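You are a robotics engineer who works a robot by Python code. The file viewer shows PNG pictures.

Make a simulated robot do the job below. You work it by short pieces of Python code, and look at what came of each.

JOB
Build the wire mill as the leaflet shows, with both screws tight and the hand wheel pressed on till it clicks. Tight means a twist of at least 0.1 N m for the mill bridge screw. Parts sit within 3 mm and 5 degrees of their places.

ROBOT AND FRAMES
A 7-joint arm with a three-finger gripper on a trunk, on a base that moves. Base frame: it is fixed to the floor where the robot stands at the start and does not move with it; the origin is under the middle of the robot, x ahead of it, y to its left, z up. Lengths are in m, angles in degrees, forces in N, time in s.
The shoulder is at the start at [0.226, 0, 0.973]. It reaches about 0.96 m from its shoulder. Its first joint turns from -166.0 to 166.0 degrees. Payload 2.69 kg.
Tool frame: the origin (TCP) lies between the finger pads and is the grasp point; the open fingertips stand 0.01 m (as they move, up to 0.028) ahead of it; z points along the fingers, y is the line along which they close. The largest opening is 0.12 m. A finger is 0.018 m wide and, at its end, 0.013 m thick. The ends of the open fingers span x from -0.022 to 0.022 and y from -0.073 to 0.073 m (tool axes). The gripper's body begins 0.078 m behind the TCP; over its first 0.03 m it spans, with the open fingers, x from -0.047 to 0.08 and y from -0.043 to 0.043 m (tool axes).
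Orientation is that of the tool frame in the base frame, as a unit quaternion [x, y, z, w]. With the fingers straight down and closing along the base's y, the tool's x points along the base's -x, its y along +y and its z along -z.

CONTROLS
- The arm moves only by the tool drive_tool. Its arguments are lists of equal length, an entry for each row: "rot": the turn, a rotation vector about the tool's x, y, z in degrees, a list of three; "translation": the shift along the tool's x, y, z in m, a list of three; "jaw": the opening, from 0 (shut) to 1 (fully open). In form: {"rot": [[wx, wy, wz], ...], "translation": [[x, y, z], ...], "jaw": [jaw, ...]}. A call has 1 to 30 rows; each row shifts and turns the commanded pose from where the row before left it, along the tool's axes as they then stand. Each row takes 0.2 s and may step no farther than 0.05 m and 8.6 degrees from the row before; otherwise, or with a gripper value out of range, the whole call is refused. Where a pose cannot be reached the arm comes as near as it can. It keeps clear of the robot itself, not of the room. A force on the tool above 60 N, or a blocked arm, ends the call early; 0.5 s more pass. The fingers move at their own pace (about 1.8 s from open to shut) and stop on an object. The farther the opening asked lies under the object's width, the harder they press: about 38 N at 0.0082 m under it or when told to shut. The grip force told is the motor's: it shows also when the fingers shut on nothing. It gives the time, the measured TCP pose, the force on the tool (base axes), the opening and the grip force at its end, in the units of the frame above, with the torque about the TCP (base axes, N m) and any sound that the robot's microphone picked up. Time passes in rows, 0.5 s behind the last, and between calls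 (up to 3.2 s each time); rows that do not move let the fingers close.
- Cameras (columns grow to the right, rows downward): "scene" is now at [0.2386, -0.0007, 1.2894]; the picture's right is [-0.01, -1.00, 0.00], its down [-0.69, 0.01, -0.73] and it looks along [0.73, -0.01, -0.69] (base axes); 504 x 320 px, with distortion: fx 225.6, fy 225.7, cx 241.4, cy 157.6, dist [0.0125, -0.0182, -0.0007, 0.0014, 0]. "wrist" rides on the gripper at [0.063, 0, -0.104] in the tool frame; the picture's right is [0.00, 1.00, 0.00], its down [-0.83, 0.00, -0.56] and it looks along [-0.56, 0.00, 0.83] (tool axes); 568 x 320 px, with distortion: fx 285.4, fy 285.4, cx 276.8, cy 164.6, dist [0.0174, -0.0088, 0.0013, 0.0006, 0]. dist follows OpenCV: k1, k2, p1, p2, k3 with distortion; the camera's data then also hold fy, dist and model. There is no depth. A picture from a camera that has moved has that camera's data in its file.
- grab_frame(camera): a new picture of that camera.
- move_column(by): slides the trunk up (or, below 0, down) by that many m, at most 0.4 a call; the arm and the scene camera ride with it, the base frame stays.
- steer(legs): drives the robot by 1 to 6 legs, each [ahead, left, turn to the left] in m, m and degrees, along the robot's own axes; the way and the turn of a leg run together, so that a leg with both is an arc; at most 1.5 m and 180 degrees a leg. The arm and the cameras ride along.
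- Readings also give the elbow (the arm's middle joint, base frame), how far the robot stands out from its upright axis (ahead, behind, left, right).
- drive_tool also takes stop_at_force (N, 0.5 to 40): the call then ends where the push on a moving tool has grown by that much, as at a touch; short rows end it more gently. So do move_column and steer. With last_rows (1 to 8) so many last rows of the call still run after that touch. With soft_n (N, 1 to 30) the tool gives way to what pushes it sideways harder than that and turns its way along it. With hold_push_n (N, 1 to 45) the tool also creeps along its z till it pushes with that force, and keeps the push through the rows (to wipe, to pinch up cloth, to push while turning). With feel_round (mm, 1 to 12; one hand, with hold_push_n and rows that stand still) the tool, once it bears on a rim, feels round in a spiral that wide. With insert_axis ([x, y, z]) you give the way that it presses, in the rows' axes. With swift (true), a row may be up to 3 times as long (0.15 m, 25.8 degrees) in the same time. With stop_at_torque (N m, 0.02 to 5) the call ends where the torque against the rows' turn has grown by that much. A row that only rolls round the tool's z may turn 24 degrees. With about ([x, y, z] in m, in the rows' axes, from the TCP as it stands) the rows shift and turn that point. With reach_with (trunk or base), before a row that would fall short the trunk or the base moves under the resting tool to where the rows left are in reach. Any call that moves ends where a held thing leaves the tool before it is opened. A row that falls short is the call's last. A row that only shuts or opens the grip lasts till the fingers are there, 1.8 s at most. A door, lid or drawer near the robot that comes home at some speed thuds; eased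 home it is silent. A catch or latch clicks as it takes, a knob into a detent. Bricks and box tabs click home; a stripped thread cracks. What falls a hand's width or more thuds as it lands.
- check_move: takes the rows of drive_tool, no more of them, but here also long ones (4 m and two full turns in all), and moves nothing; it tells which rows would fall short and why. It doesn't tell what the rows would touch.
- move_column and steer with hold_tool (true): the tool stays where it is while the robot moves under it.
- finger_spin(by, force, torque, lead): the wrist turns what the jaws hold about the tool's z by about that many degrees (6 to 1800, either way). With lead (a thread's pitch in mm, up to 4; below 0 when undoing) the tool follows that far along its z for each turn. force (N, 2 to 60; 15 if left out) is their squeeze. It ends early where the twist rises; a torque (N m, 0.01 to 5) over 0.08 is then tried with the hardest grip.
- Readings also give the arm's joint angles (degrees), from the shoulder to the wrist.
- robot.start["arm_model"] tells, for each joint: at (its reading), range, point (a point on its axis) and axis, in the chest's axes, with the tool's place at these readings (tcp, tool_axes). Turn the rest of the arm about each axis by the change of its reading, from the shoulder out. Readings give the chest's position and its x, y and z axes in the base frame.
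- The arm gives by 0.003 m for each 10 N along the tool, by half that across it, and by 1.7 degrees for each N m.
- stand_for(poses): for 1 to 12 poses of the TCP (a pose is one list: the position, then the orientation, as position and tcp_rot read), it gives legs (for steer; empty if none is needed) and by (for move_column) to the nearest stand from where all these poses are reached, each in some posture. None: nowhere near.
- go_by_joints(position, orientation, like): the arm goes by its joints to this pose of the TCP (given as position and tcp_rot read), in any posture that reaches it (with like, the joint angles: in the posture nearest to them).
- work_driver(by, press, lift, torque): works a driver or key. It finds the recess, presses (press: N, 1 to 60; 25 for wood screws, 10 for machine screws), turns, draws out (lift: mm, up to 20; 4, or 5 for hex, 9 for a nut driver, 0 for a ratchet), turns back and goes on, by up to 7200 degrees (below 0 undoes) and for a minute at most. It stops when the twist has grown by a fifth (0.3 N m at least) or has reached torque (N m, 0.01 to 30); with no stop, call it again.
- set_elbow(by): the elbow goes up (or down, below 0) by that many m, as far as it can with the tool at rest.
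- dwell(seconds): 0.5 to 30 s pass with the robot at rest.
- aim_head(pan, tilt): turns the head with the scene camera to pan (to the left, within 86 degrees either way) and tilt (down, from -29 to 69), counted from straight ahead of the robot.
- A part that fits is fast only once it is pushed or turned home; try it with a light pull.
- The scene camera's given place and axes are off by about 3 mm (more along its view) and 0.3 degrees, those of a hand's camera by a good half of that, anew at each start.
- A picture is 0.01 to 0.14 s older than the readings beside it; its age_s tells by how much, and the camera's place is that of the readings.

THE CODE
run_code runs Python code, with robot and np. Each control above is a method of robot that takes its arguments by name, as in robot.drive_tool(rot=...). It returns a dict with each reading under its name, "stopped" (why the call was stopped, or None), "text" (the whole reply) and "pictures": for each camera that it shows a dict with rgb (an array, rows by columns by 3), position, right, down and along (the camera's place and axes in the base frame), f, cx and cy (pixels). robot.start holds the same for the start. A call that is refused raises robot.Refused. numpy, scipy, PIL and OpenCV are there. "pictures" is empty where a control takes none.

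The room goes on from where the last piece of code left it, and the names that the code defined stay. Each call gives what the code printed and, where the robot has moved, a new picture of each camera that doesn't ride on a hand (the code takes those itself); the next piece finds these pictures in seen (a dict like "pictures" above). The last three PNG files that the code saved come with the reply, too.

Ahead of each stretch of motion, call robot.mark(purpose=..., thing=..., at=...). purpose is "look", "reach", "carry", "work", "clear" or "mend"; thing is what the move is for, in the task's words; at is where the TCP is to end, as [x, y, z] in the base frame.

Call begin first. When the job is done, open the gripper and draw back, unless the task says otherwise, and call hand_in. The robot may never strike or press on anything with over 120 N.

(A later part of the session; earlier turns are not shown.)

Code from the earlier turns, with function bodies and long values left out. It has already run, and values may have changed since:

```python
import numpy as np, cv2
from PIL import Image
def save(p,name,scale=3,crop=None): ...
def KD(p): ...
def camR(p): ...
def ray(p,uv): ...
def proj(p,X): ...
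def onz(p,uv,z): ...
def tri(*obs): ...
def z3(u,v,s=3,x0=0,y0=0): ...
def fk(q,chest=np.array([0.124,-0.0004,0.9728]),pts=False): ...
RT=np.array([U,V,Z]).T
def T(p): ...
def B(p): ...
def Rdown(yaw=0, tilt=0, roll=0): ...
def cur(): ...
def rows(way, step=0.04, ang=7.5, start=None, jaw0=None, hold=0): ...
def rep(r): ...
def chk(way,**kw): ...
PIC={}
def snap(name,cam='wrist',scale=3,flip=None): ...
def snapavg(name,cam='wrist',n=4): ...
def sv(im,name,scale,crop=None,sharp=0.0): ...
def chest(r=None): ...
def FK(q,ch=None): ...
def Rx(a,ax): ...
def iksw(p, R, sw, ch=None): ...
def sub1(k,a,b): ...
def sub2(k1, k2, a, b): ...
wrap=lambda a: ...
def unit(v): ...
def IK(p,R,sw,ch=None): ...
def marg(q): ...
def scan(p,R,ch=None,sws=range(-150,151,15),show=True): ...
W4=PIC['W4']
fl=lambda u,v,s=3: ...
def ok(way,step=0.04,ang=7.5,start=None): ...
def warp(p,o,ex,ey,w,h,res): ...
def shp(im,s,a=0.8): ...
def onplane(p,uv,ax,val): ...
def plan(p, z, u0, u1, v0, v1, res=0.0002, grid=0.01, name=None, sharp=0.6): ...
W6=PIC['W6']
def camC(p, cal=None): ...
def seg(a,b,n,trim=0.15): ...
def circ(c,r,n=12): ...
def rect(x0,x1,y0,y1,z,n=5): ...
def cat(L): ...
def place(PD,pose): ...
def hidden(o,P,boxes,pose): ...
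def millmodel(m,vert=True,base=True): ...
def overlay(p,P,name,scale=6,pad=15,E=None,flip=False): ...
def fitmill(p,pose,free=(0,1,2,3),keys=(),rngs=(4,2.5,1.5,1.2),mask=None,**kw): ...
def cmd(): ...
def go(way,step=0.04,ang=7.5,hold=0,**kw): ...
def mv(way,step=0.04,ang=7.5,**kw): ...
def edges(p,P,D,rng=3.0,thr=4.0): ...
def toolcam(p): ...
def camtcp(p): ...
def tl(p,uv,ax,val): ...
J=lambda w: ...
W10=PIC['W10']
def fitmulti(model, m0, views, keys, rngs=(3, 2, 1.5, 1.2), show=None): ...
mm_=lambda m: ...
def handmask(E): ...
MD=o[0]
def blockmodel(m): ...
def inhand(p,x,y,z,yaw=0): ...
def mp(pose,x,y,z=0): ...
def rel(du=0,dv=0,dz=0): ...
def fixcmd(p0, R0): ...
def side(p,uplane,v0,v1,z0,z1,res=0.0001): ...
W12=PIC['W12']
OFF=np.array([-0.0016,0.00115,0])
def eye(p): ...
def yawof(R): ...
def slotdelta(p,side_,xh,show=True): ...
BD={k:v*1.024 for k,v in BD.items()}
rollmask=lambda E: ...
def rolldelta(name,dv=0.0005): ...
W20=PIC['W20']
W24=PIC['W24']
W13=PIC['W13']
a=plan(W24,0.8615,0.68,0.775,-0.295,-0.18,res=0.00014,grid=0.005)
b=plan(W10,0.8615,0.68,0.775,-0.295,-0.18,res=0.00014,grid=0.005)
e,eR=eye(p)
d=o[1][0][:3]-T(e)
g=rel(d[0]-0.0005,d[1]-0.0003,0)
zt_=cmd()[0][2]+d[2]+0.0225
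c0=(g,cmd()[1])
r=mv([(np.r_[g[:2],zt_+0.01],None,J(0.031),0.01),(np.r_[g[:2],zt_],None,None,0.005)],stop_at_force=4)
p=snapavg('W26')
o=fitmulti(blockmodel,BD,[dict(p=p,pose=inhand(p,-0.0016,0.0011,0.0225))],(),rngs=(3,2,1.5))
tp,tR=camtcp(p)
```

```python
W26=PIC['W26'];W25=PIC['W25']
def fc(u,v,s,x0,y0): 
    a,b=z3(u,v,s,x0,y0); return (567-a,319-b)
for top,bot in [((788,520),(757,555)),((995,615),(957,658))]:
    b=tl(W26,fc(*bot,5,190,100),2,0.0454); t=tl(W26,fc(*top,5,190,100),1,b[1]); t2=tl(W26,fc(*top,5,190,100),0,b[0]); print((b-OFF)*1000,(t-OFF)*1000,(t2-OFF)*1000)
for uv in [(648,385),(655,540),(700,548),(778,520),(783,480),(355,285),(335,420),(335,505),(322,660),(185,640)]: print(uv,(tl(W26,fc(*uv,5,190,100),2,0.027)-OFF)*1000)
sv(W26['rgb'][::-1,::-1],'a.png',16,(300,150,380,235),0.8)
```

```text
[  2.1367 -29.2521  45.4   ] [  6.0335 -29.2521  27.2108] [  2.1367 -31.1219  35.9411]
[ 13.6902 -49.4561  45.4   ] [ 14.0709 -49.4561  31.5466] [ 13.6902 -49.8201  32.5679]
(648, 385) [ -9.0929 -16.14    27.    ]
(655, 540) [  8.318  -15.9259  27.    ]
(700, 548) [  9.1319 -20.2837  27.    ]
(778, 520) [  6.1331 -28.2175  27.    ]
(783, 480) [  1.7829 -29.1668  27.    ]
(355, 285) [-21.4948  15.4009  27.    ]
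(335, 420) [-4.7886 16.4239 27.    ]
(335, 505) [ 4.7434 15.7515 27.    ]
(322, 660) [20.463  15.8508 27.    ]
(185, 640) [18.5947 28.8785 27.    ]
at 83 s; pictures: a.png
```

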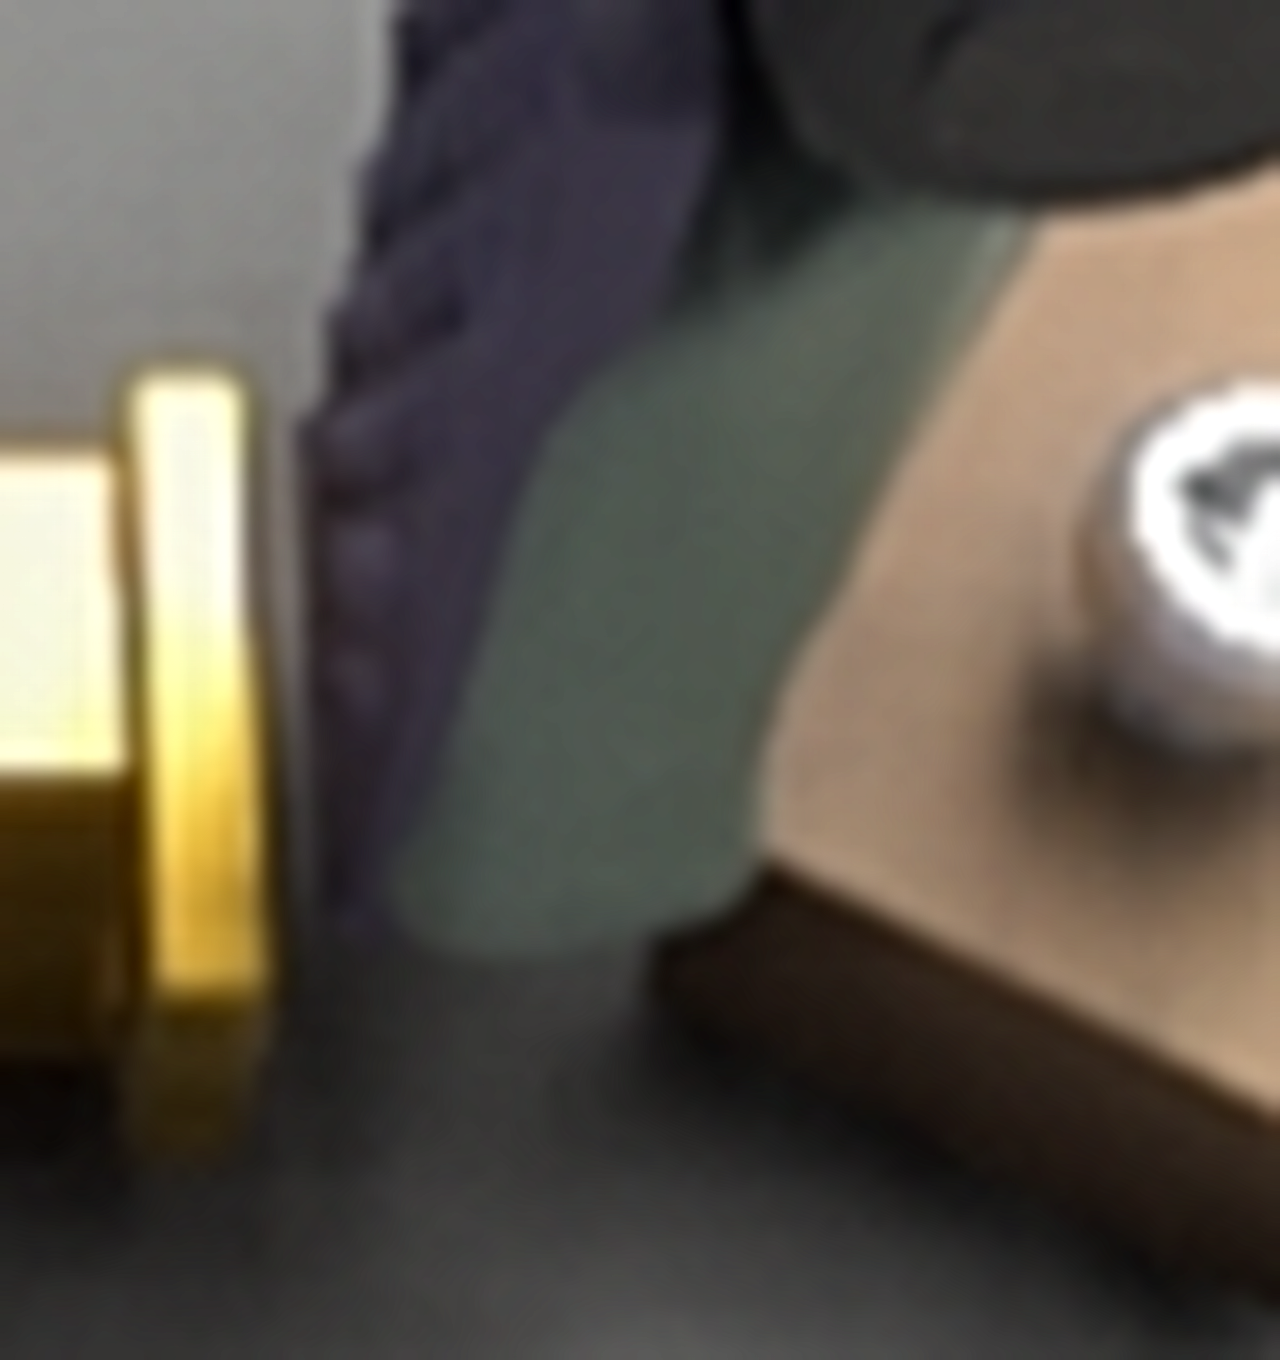

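```python
fixcmd(*c0)
robot.mark(purpose='mend',thing='third brass bearing block',at=list(B([0.707,-0.261,0.885])))
g=cmd()[0]+cmd()[1]@[0,-0.0007,0]; c0=(g,cmd()[1])
r=mv([(g,None,J(0.028)),(g+[0,0,-0.0045],None,None,0.0015)],stop_at_force=4)
if not r['stopped']:
    go([(None,None,J(0.017))],hold=1)
else: fixcmd(*c0)
p=snapavg('W27'); sv(p['rgb'][::-1,::-1],'a.png',5,(190,100,440,300),0.5)
o=fitmulti(blockmodel,BD,[dict(p=p,pose=inhand(p,-0.002,0.0011,0.0225))],(),rngs=(3,2,1.5)); tp,tR=camtcp(p); print(o[1],o[2],tR.T@(B(o[1][0][:3])-tp)); overlay(p,o[3][0],'b.png',10,flip=True)
```

```text
t 84.8 stopped: stopped in row 4: the force on the tool changed by as much as was asked; the commanded pose now lies on the row's line, as far along as the tool got | T [ 0.7079 -0.2602  0.8877] | F(T) [-1.5 -1.5  0.9] tq [0.01 0.02 0.02] | w 0.0284 gf 0.0 | q [-69.7, 105.1, 85.4, 116.2, 74.3, 87.2, 14.0]
   > joints allow a turn about the tool's z of: [160.0, -140.0]
   > stopped in row 4: the force on the tool changed by as much as was asked; the commanded pose now lies on the row's line, as far along as the tool got
   err mm(T) [-0.1  0.6  2.5] deg(T) [-0.25  0.07  0.16] rows 4
   (cmd reset to measured)
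[array([  0.7057,  -0.2603,   0.8615, 119.0058])] 0.19 [-0.0018  0.0013  0.0256]
at 85 s; pictures: scene, a.png, b.png
```

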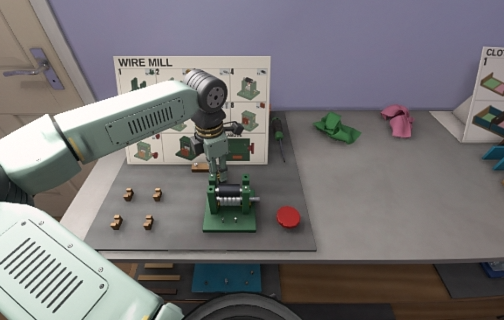

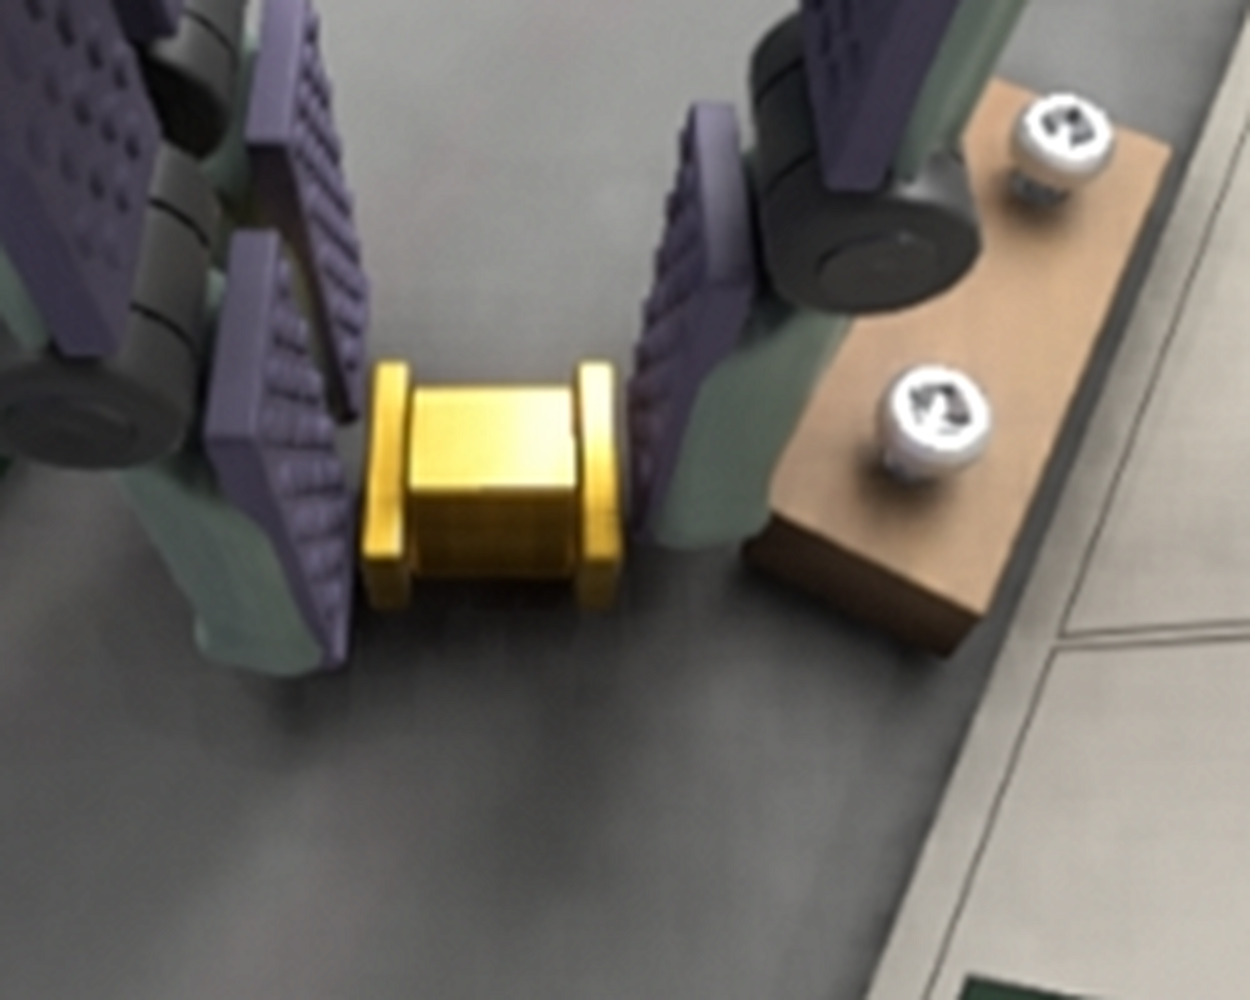

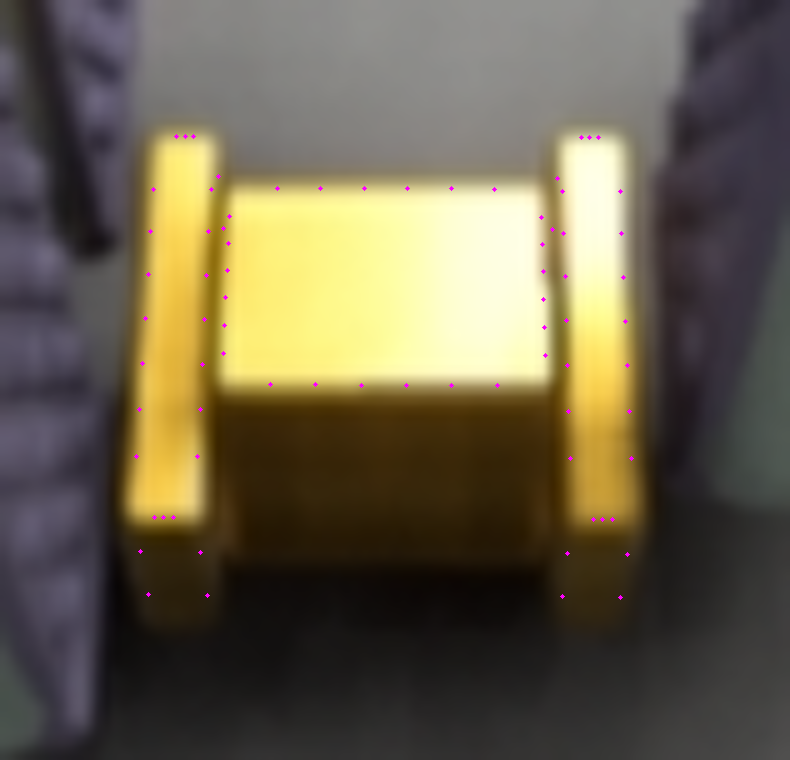

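```python
g=cmd()[0]+cmd()[1]@[0,0.002,0]; c0=(g,cmd()[1])
r=mv([(g,None,None),(g+[0,0,-0.0035],None,None,0.0012)],stop_at_force=4)
if not r['stopped']:
    go([(None,None,J(0.017))],hold=1)
else: fixcmd(*c0)
p=snapavg('W28'); sv(p['rgb'][::-1,::-1],'a.png',5,(190,100,440,300),0.5)
o=fitmulti(blockmodel,BD,[dict(p=p,pose=inhand(p,-0.002,0.0011,0.0225))],(),rngs=(3,2,1.5)); tp,tR=camtcp(p); print(o[1],o[2],tR.T@(B(o[1][0][:3])-tp)); overlay(p,o[3][0],'b.png',10,flip=True)
```

```text
t 86.1 stopped: None | T [ 0.7068 -0.2611  0.8833] | F(T) [-0.8 -0.  -0.2] tq [-0.01 -0.01 -0.01] | w 0.0285 gf 0.1 | q [-69.7, 104.9, 85.8, 116.6, 74.7, 86.9, 13.6]
   > joints allow a turn about the tool's z of: [160.0, -140.0]
   err mm(T) [ 0.5  0.6 -0.9] deg(T) [-0.25  0.07  0.16] rows 4
t 87.0 stopped: None | T [ 0.7066 -0.2612  0.8832] | F(T) [ 0.3  0.3 -0.5] tq [0.   0.   0.01] | w 0.0255 gf 37.7 | q [-69.7, 104.9, 85.8, 116.6, 74.7, 86.9, 13.6]
   > mean force: [-0.19, -0.37, 0.39]
   > joints allow a turn about the tool's z of: [160.0, -140.0]
   err mm(T) [ 0.3  0.5 -1. ] deg(T) [-0.25  0.07  0.16] rows 2
[array([  0.7045,  -0.2613,   0.8623, 119.1571])] 0.25 [-0.0017  0.001   0.021 ]
at 87 s; pictures: scene, a.png, b.png
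```

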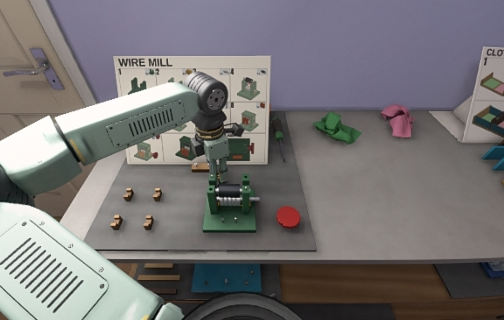

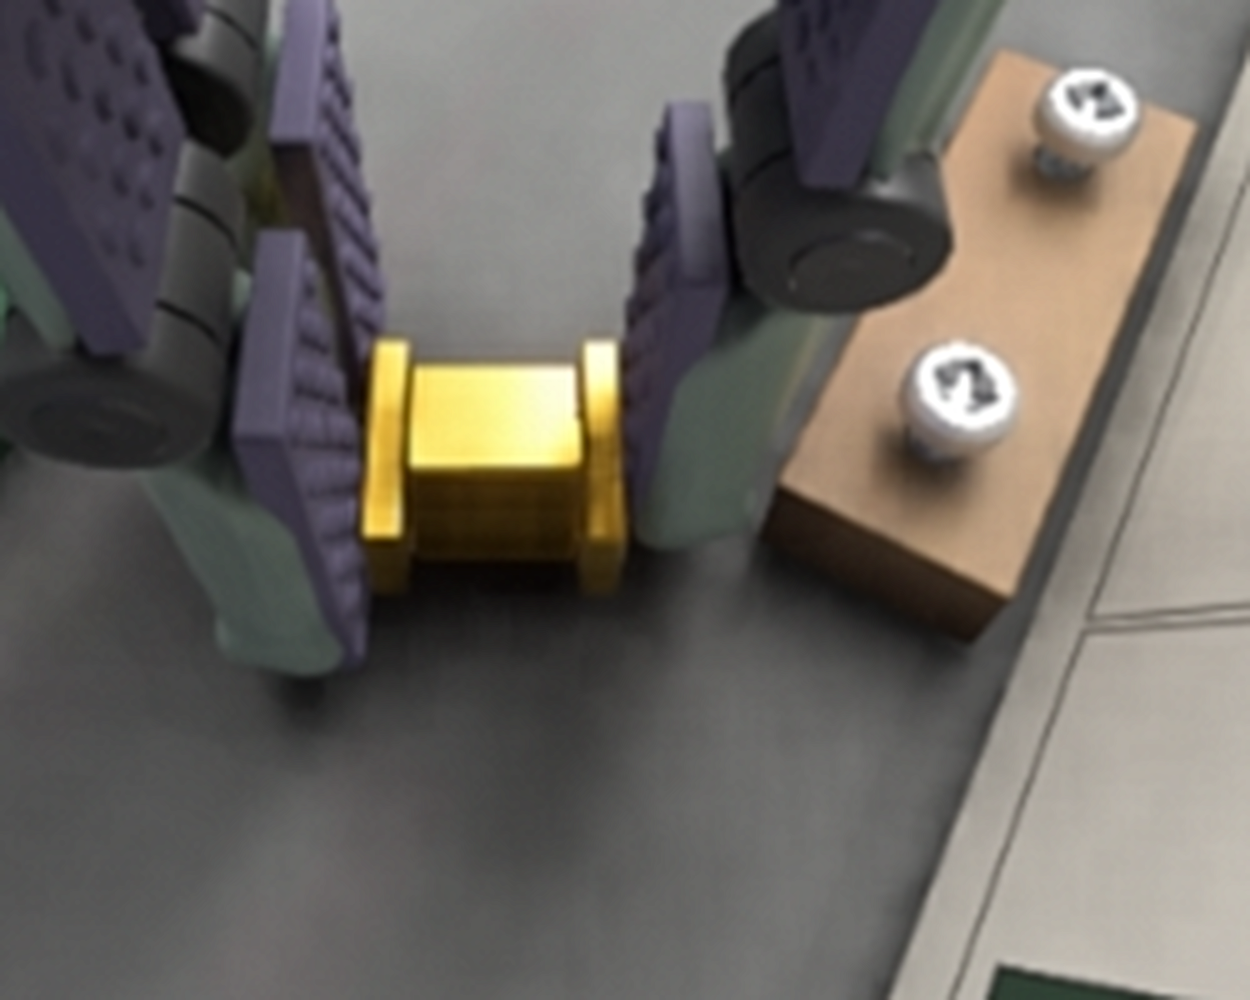

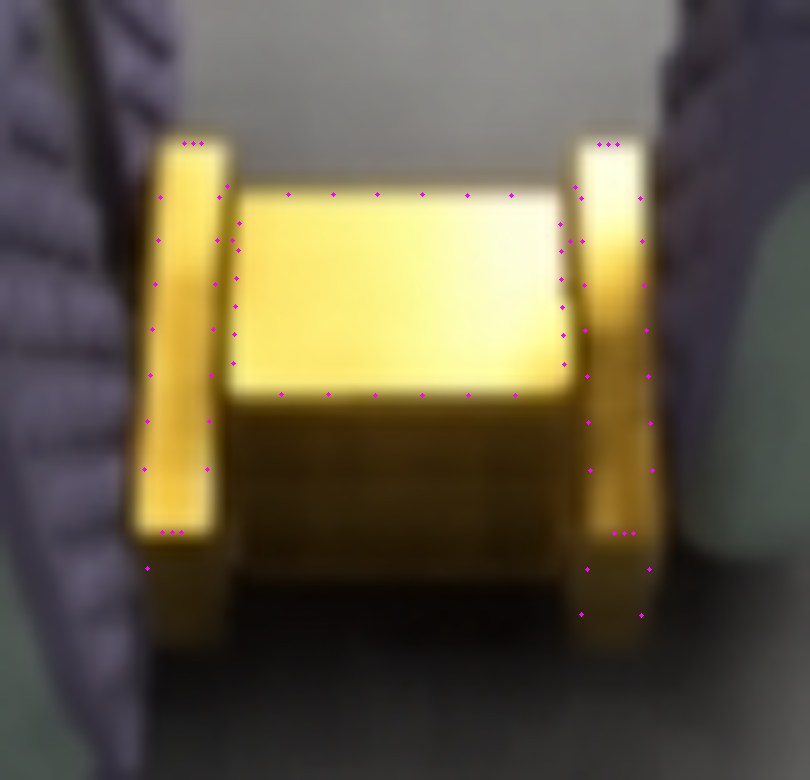

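```python
robot.mark(purpose='carry',thing='third bearing block onto the right journal',at=list(B([0.611,-0.341,0.97])))
mv([(rel(-0.001,0,0.035),None,None,0.018),(B([0.695,-0.27,1.005]),Rdown(140),None),(B([0.615,-0.338,1.006]),Rdown(178),None,0.03),(B([0.611,-0.3413,0.996]),Rdown(179.6),None,0.01)],ang=8)
def slotdelta(p,side_,xh,zh,mill,show=True):
    ob=fitmulti(blockmodel,BD,[dict(p=p,pose=inhand(p,xh,0.0011,zh))],(),rngs=(3,2,1.5))
    om=fitmulti(topmodel,MD,[dict(p=p,pose=mill,mask=handmask)],(),rngs=(6,4,2.5,1.5,1.2))
    tp,tR=camtcp(p); d=mp(om[1][0],0,side_*MD['pv'])-ob[1][0][:3]; d2=mp(om[1][0],0,side_*MD['pv'])-np.array(inhand(p,xh,0.0011,zh)[:3])
    print('block',ob[1],ob[2],tR.T@(B(ob[1][0][:3])-tp),'mill',om[1],om[2],'delta',d*1000,d2*1000)
    if show: overlay(p,np.vstack([ob[3][0],om[3][0]]),'a.png',5,flip=True)
    return d,om[1][0]
topmodel=lambda m:millmodel(m)
p=snapavg('W29'); d,mz=slotdelta(p,-1,-0.0017,0.021,[0.608,-0.303,0.9495,-0.4])
```

```text
t 89.8 stopped: None | T [ 0.6111 -0.3413  0.9961] | F(T) [-0.3 -0.2 -0.1] tq [0.03 0.02 0.02] | w 0.0255 gf 36.8 | q [-70.4, 112.7, 65.4, 127.3, 57.3, 94.0, -63.3]
   > joints allow a turn about the tool's z of: [240.0, -20.0]
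   err mm(T) [ 0.1 -0.   0.1] deg(T) [ 0.07 -0.25  0.36] rows 12
block [array([   0.6085,   -0.3438,    0.9739, -179.9347])] 0.22 [-0.0018  0.001   0.0214] mill [array([ 0.6054, -0.3053,  0.9495, -0.1719])] 0.29 delta [ -3.1856   0.285  -24.3731] [ -3.3018   0.3538 -24.7833]
at 90 s; pictures: scene, a.png
```

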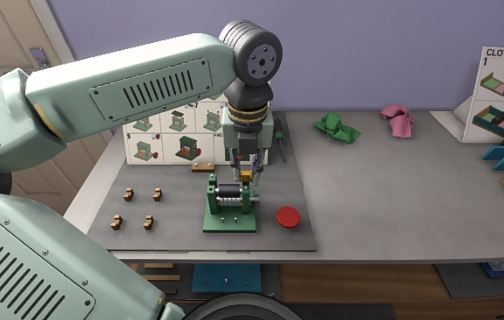

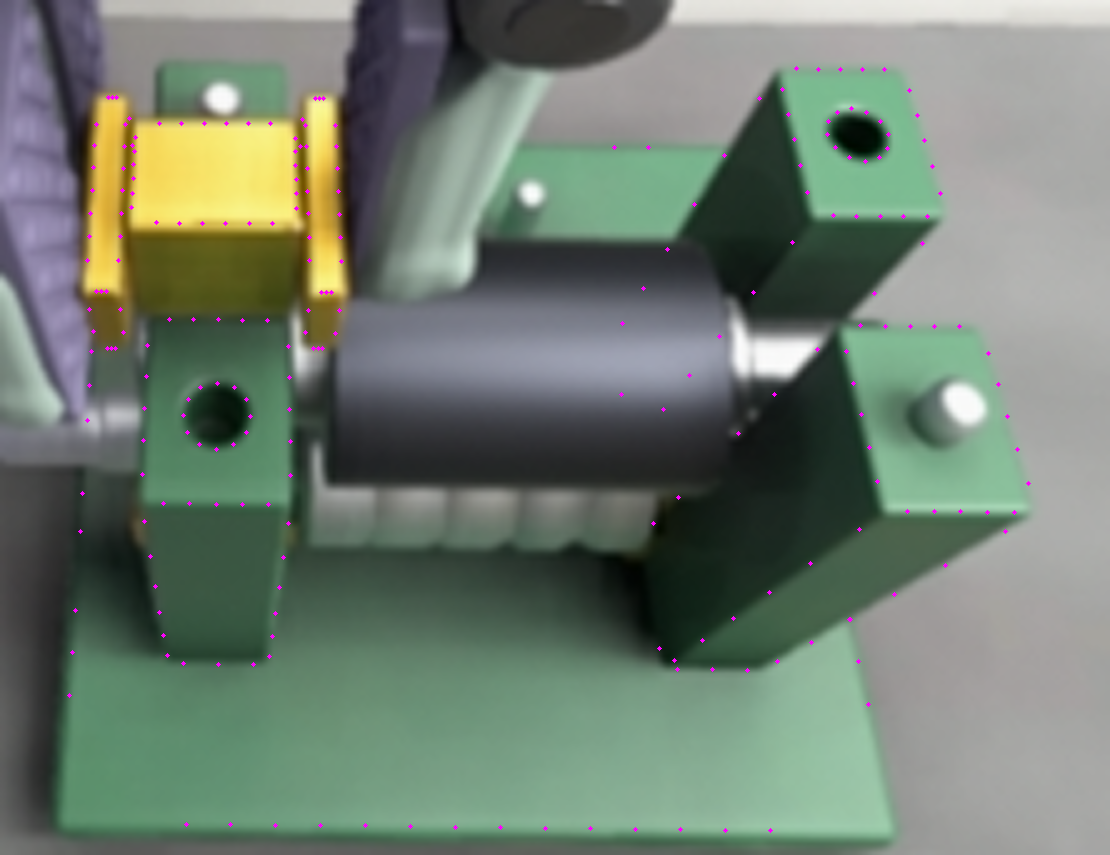

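```python
g=rel(-0.0031,0.0003,0); c0=(g,cmd()[1])
mv([(g+[0,0,-0.002],None,None,0.004),(g+[0,0,-0.022],None,None,0.004),(g+[0,0,-0.034],None,None,0.002)],stop_at_force=6)
fixcmd(*c0)
p=snapavg('W30'); sv(p['rgb'][::-1,::-1],'a.png',4,(150,60,500,320),0.5)
```

```text
t 91.3 stopped: stopped in row 5: the force on the tool changed by as much as was asked; the commanded pose now lies on the row's line, as far along as the tool got | T [ 0.6081 -0.3415  0.9863] | F(T) [-3.2 -0.2 -1.8] tq [-0.03  0.17 -0.04] | w 0.0255 gf 36.7 | q [-70.7, 112.2, 66.2, 128.4, 57.9, 93.4, -63.5]
   > joints allow a turn about the tool's z of: [240.0, -20.0]
   > stopped in row 5: the force on the tool changed by as much as was asked; the commanded pose now lies on the row's line, as far along as the tool got
   err mm(T) [ 0.2 -0.5 24.3] deg(T) [0.02 0.11 0.36] rows 12
   (cmd reset to measured)
at 91 s; pictures: scene, a.png
```

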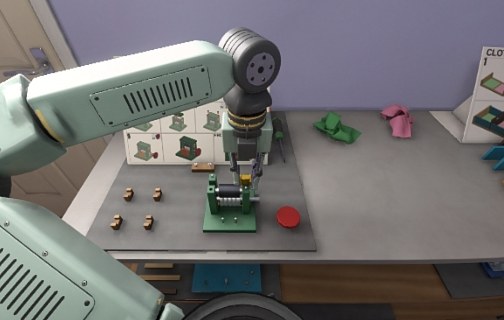

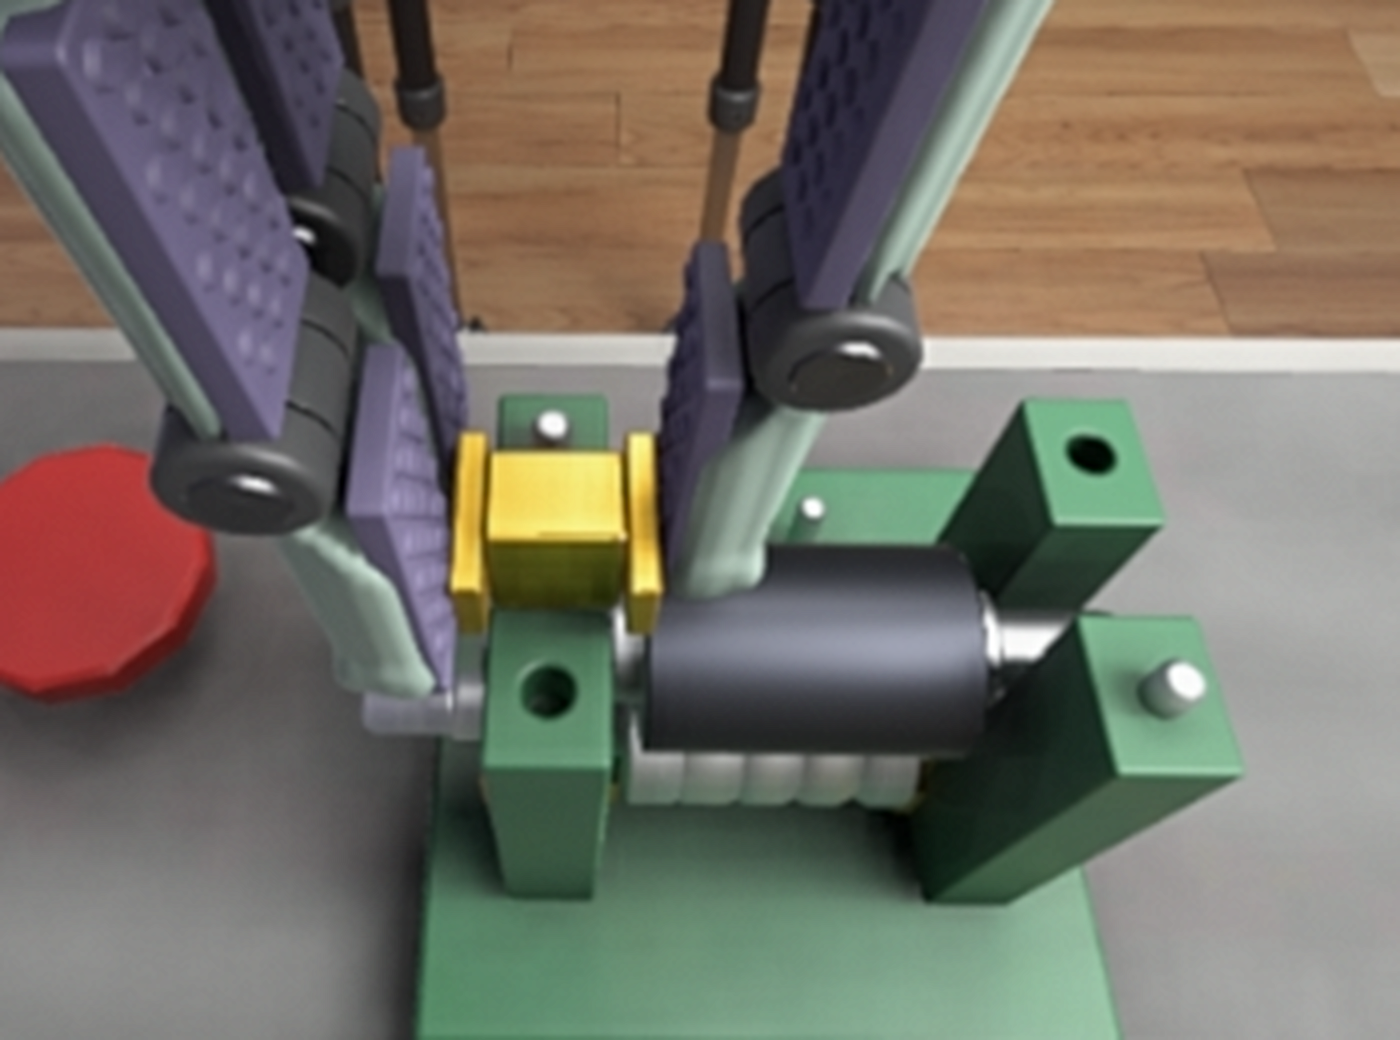

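```python
robot.mark(purpose='mend',thing='third bearing block onto the right journal',at=list(B([0.607,-0.342,0.968])))
g=rel(-0.0012,-0.001,0); c0=(g,cmd()[1])
mv([(g+[0,0,0.0005],None,None,0.004),(g+[0,0,-0.012],None,None,0.003),(g+[0,0,-0.024],None,None,0.002)],stop_at_force=6)
fixcmd(*c0)
p=snapavg('W31'); sv(p['rgb'][::-1,::-1],'a.png',4,(150,60,500,320),0.5)
```

```text
t 94.2 stopped: stopped in row 12: the force on the tool changed by as much as was asked; the commanded pose now lies on the row's line, as far along as the tool got | T [ 0.6077 -0.3421  0.9691] | F(T) [ 0.3 -0.1  1.1] tq [ 0.07 -0.02 -0.03] | w 0.0255 gf 37.1 | q [-70.8, 111.4, 68.3, 130.3, 60.0, 91.5, -64.2]
   > joints allow a turn about the tool's z of: [240.0, -30.0]
   > stopped in row 12: the force on the tool changed by as much as was asked; the commanded pose now lies on the row's line, as far along as the tool got
   err mm(T) [ 1.  -0.1  6.8] deg(T) [-0.02 -0.11  0.25] rows 12
   (cmd reset to measured)
at 94 s; pictures: scene, a.png
```

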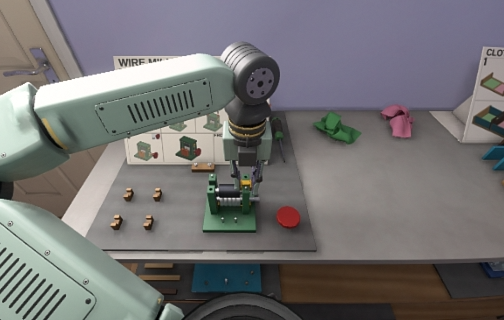

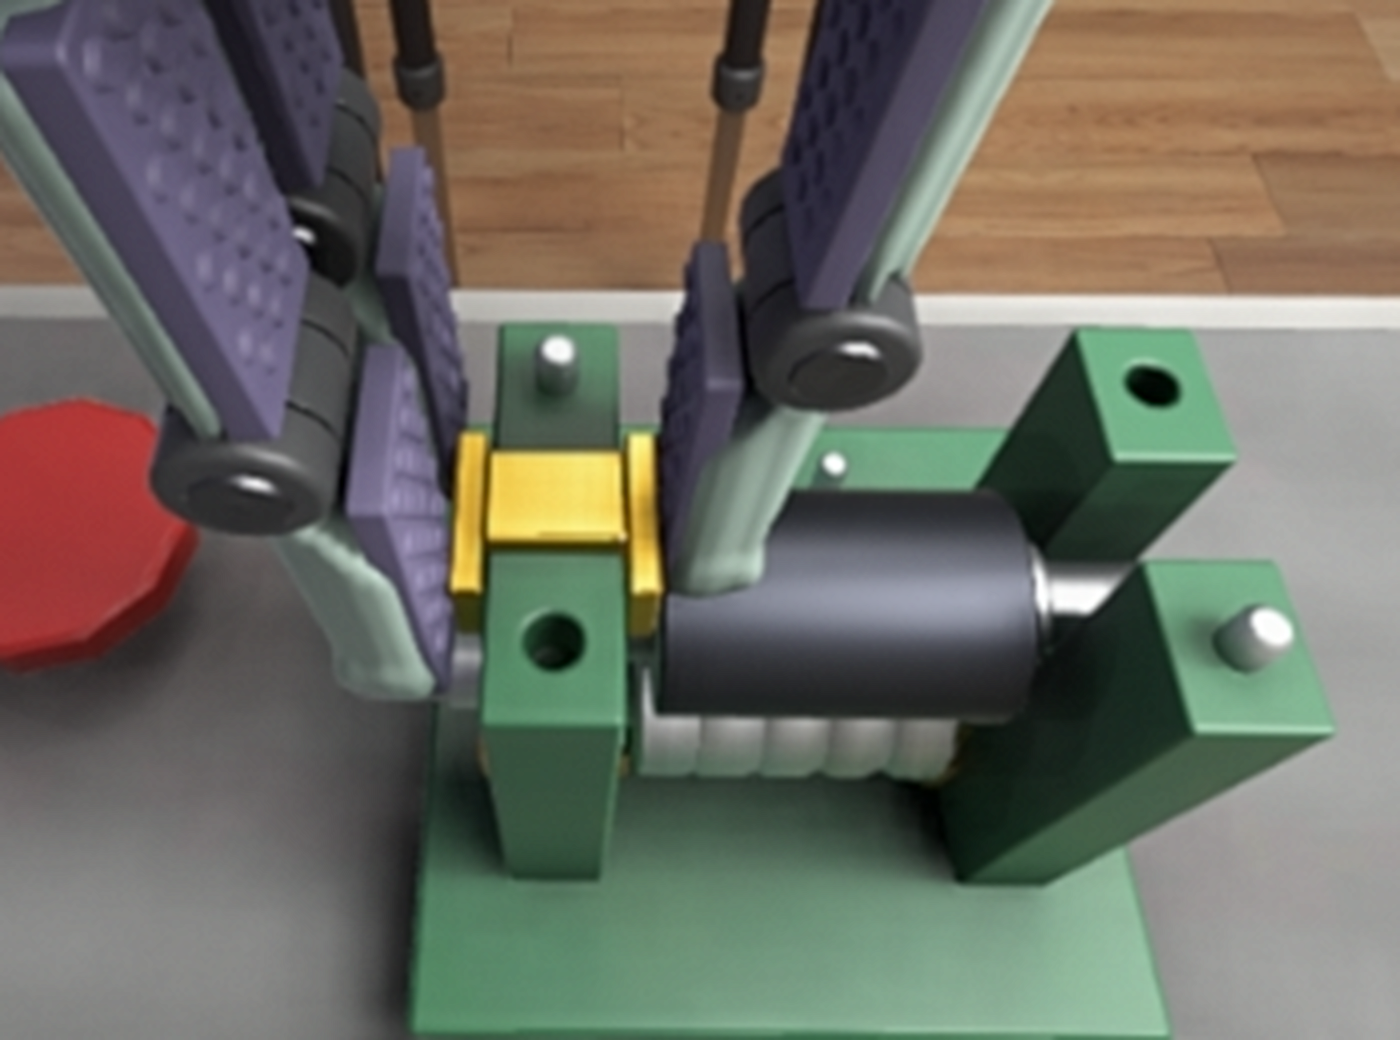

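```python
robot.mark(purpose='clear',thing='third bearing block',at=list(B([0.607,-0.342,1.02])))
go([(None,None,J(0.036))])
mv([(rel(0,0,0.045),None,None,0.025)])
p=snapavg('W32'); sv(p['rgb'][::-1,::-1],'a.png',5,(170,100,480,320),0.5)
def floor(p,u0=-0.6,u1=1.2,v0=-0.6,v1=1.6,res=0.004):
    xs=v1-(np.arange(int((v1-v0)/res))+.5)*res; ys=u1-(np.arange(int((u1-u0)/res))+.5)*res
    Vv,Uu=np.meshgrid(xs,ys); P=np.stack([Uu,Vv,0*Uu],-1).reshape(-1,3)@RT.T
    c=(P-p['position'])@camR(p); okk=(c[:,2]>0.05)&(np.abs(c[:,0]/c[:,2])<1.3)&(np.abs(c[:,1]/c[:,2])<0.8)
    uv=proj(p,P); uv[~okk]=-10; uv=uv.reshape(Uu.shape+(2,)).astype(np.float32)
    im=cv2.remap(p['rgb'],uv[...,0],uv[...,1],cv2.INTER_LINEAR)
    for u in np.arange(-0.4,1.2,0.2):
        cv2.putText(im,'%.1f'%u,(2,int((u1-u)/res)+4),0,0.35,(0,255,255),1)
        for v in np.arange(-0.4,1.6,0.2): cv2.circle(im,(int((v1-v)/res),int((u1-u)/res)),1,(0,255,255),-1)
    for v in np.arange(-0.4,1.6,0.2): cv2.putText(im,'%.1f'%v,(int((v1-v)/res)-10,10),0,0.35,(0,255,255),1)
    return im
Image.fromarray(np.vstack([np.hstack([floor(PIC[n]) for n in r_]) for r_ in (('W6','W16','W21'),('W24','S5','S1'))])).save('b.png')
sv(PIC['W21']['rgb'][::-1,::-1],'c.png',3)
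```

```text
t 95.0 stopped: None | T [ 0.6077 -0.3421  0.9693] | F(T) [ 0.6 -0.3  0.3] tq [ 0.03 -0.    0.01] | w 0.0358 gf 0.0 | q [-70.8, 111.4, 68.3, 130.3, 60.0, 91.5, -64.2]
   > mean force: [-0.02, -0.23, 0.99]
   > joints allow a turn about the tool's z of: [240.0, -30.0]
   err mm(T) [ 1.  -0.1  0.2] deg(T) [-0.02 -0.11  0.25] rows 1
t 95.9 stopped: None | T [ 0.6066 -0.3409  1.0147] | F(T) [ 0.1 -0.1  0.6] tq [-0.01  0.03  0.01] | w 0.0358 gf 0.0 | q [-71.3, 113.8, 62.7, 126.2, 54.9, 95.6, -62.7]
   > joints allow a turn about the tool's z of: [240.0, -20.0]
   err mm(T) [-0.1  1.1  0.6] deg(T) [-0.05 -0.22  0.25] rows 2
at 96 s; pictures: scene, a.png, b.png, c.png
```

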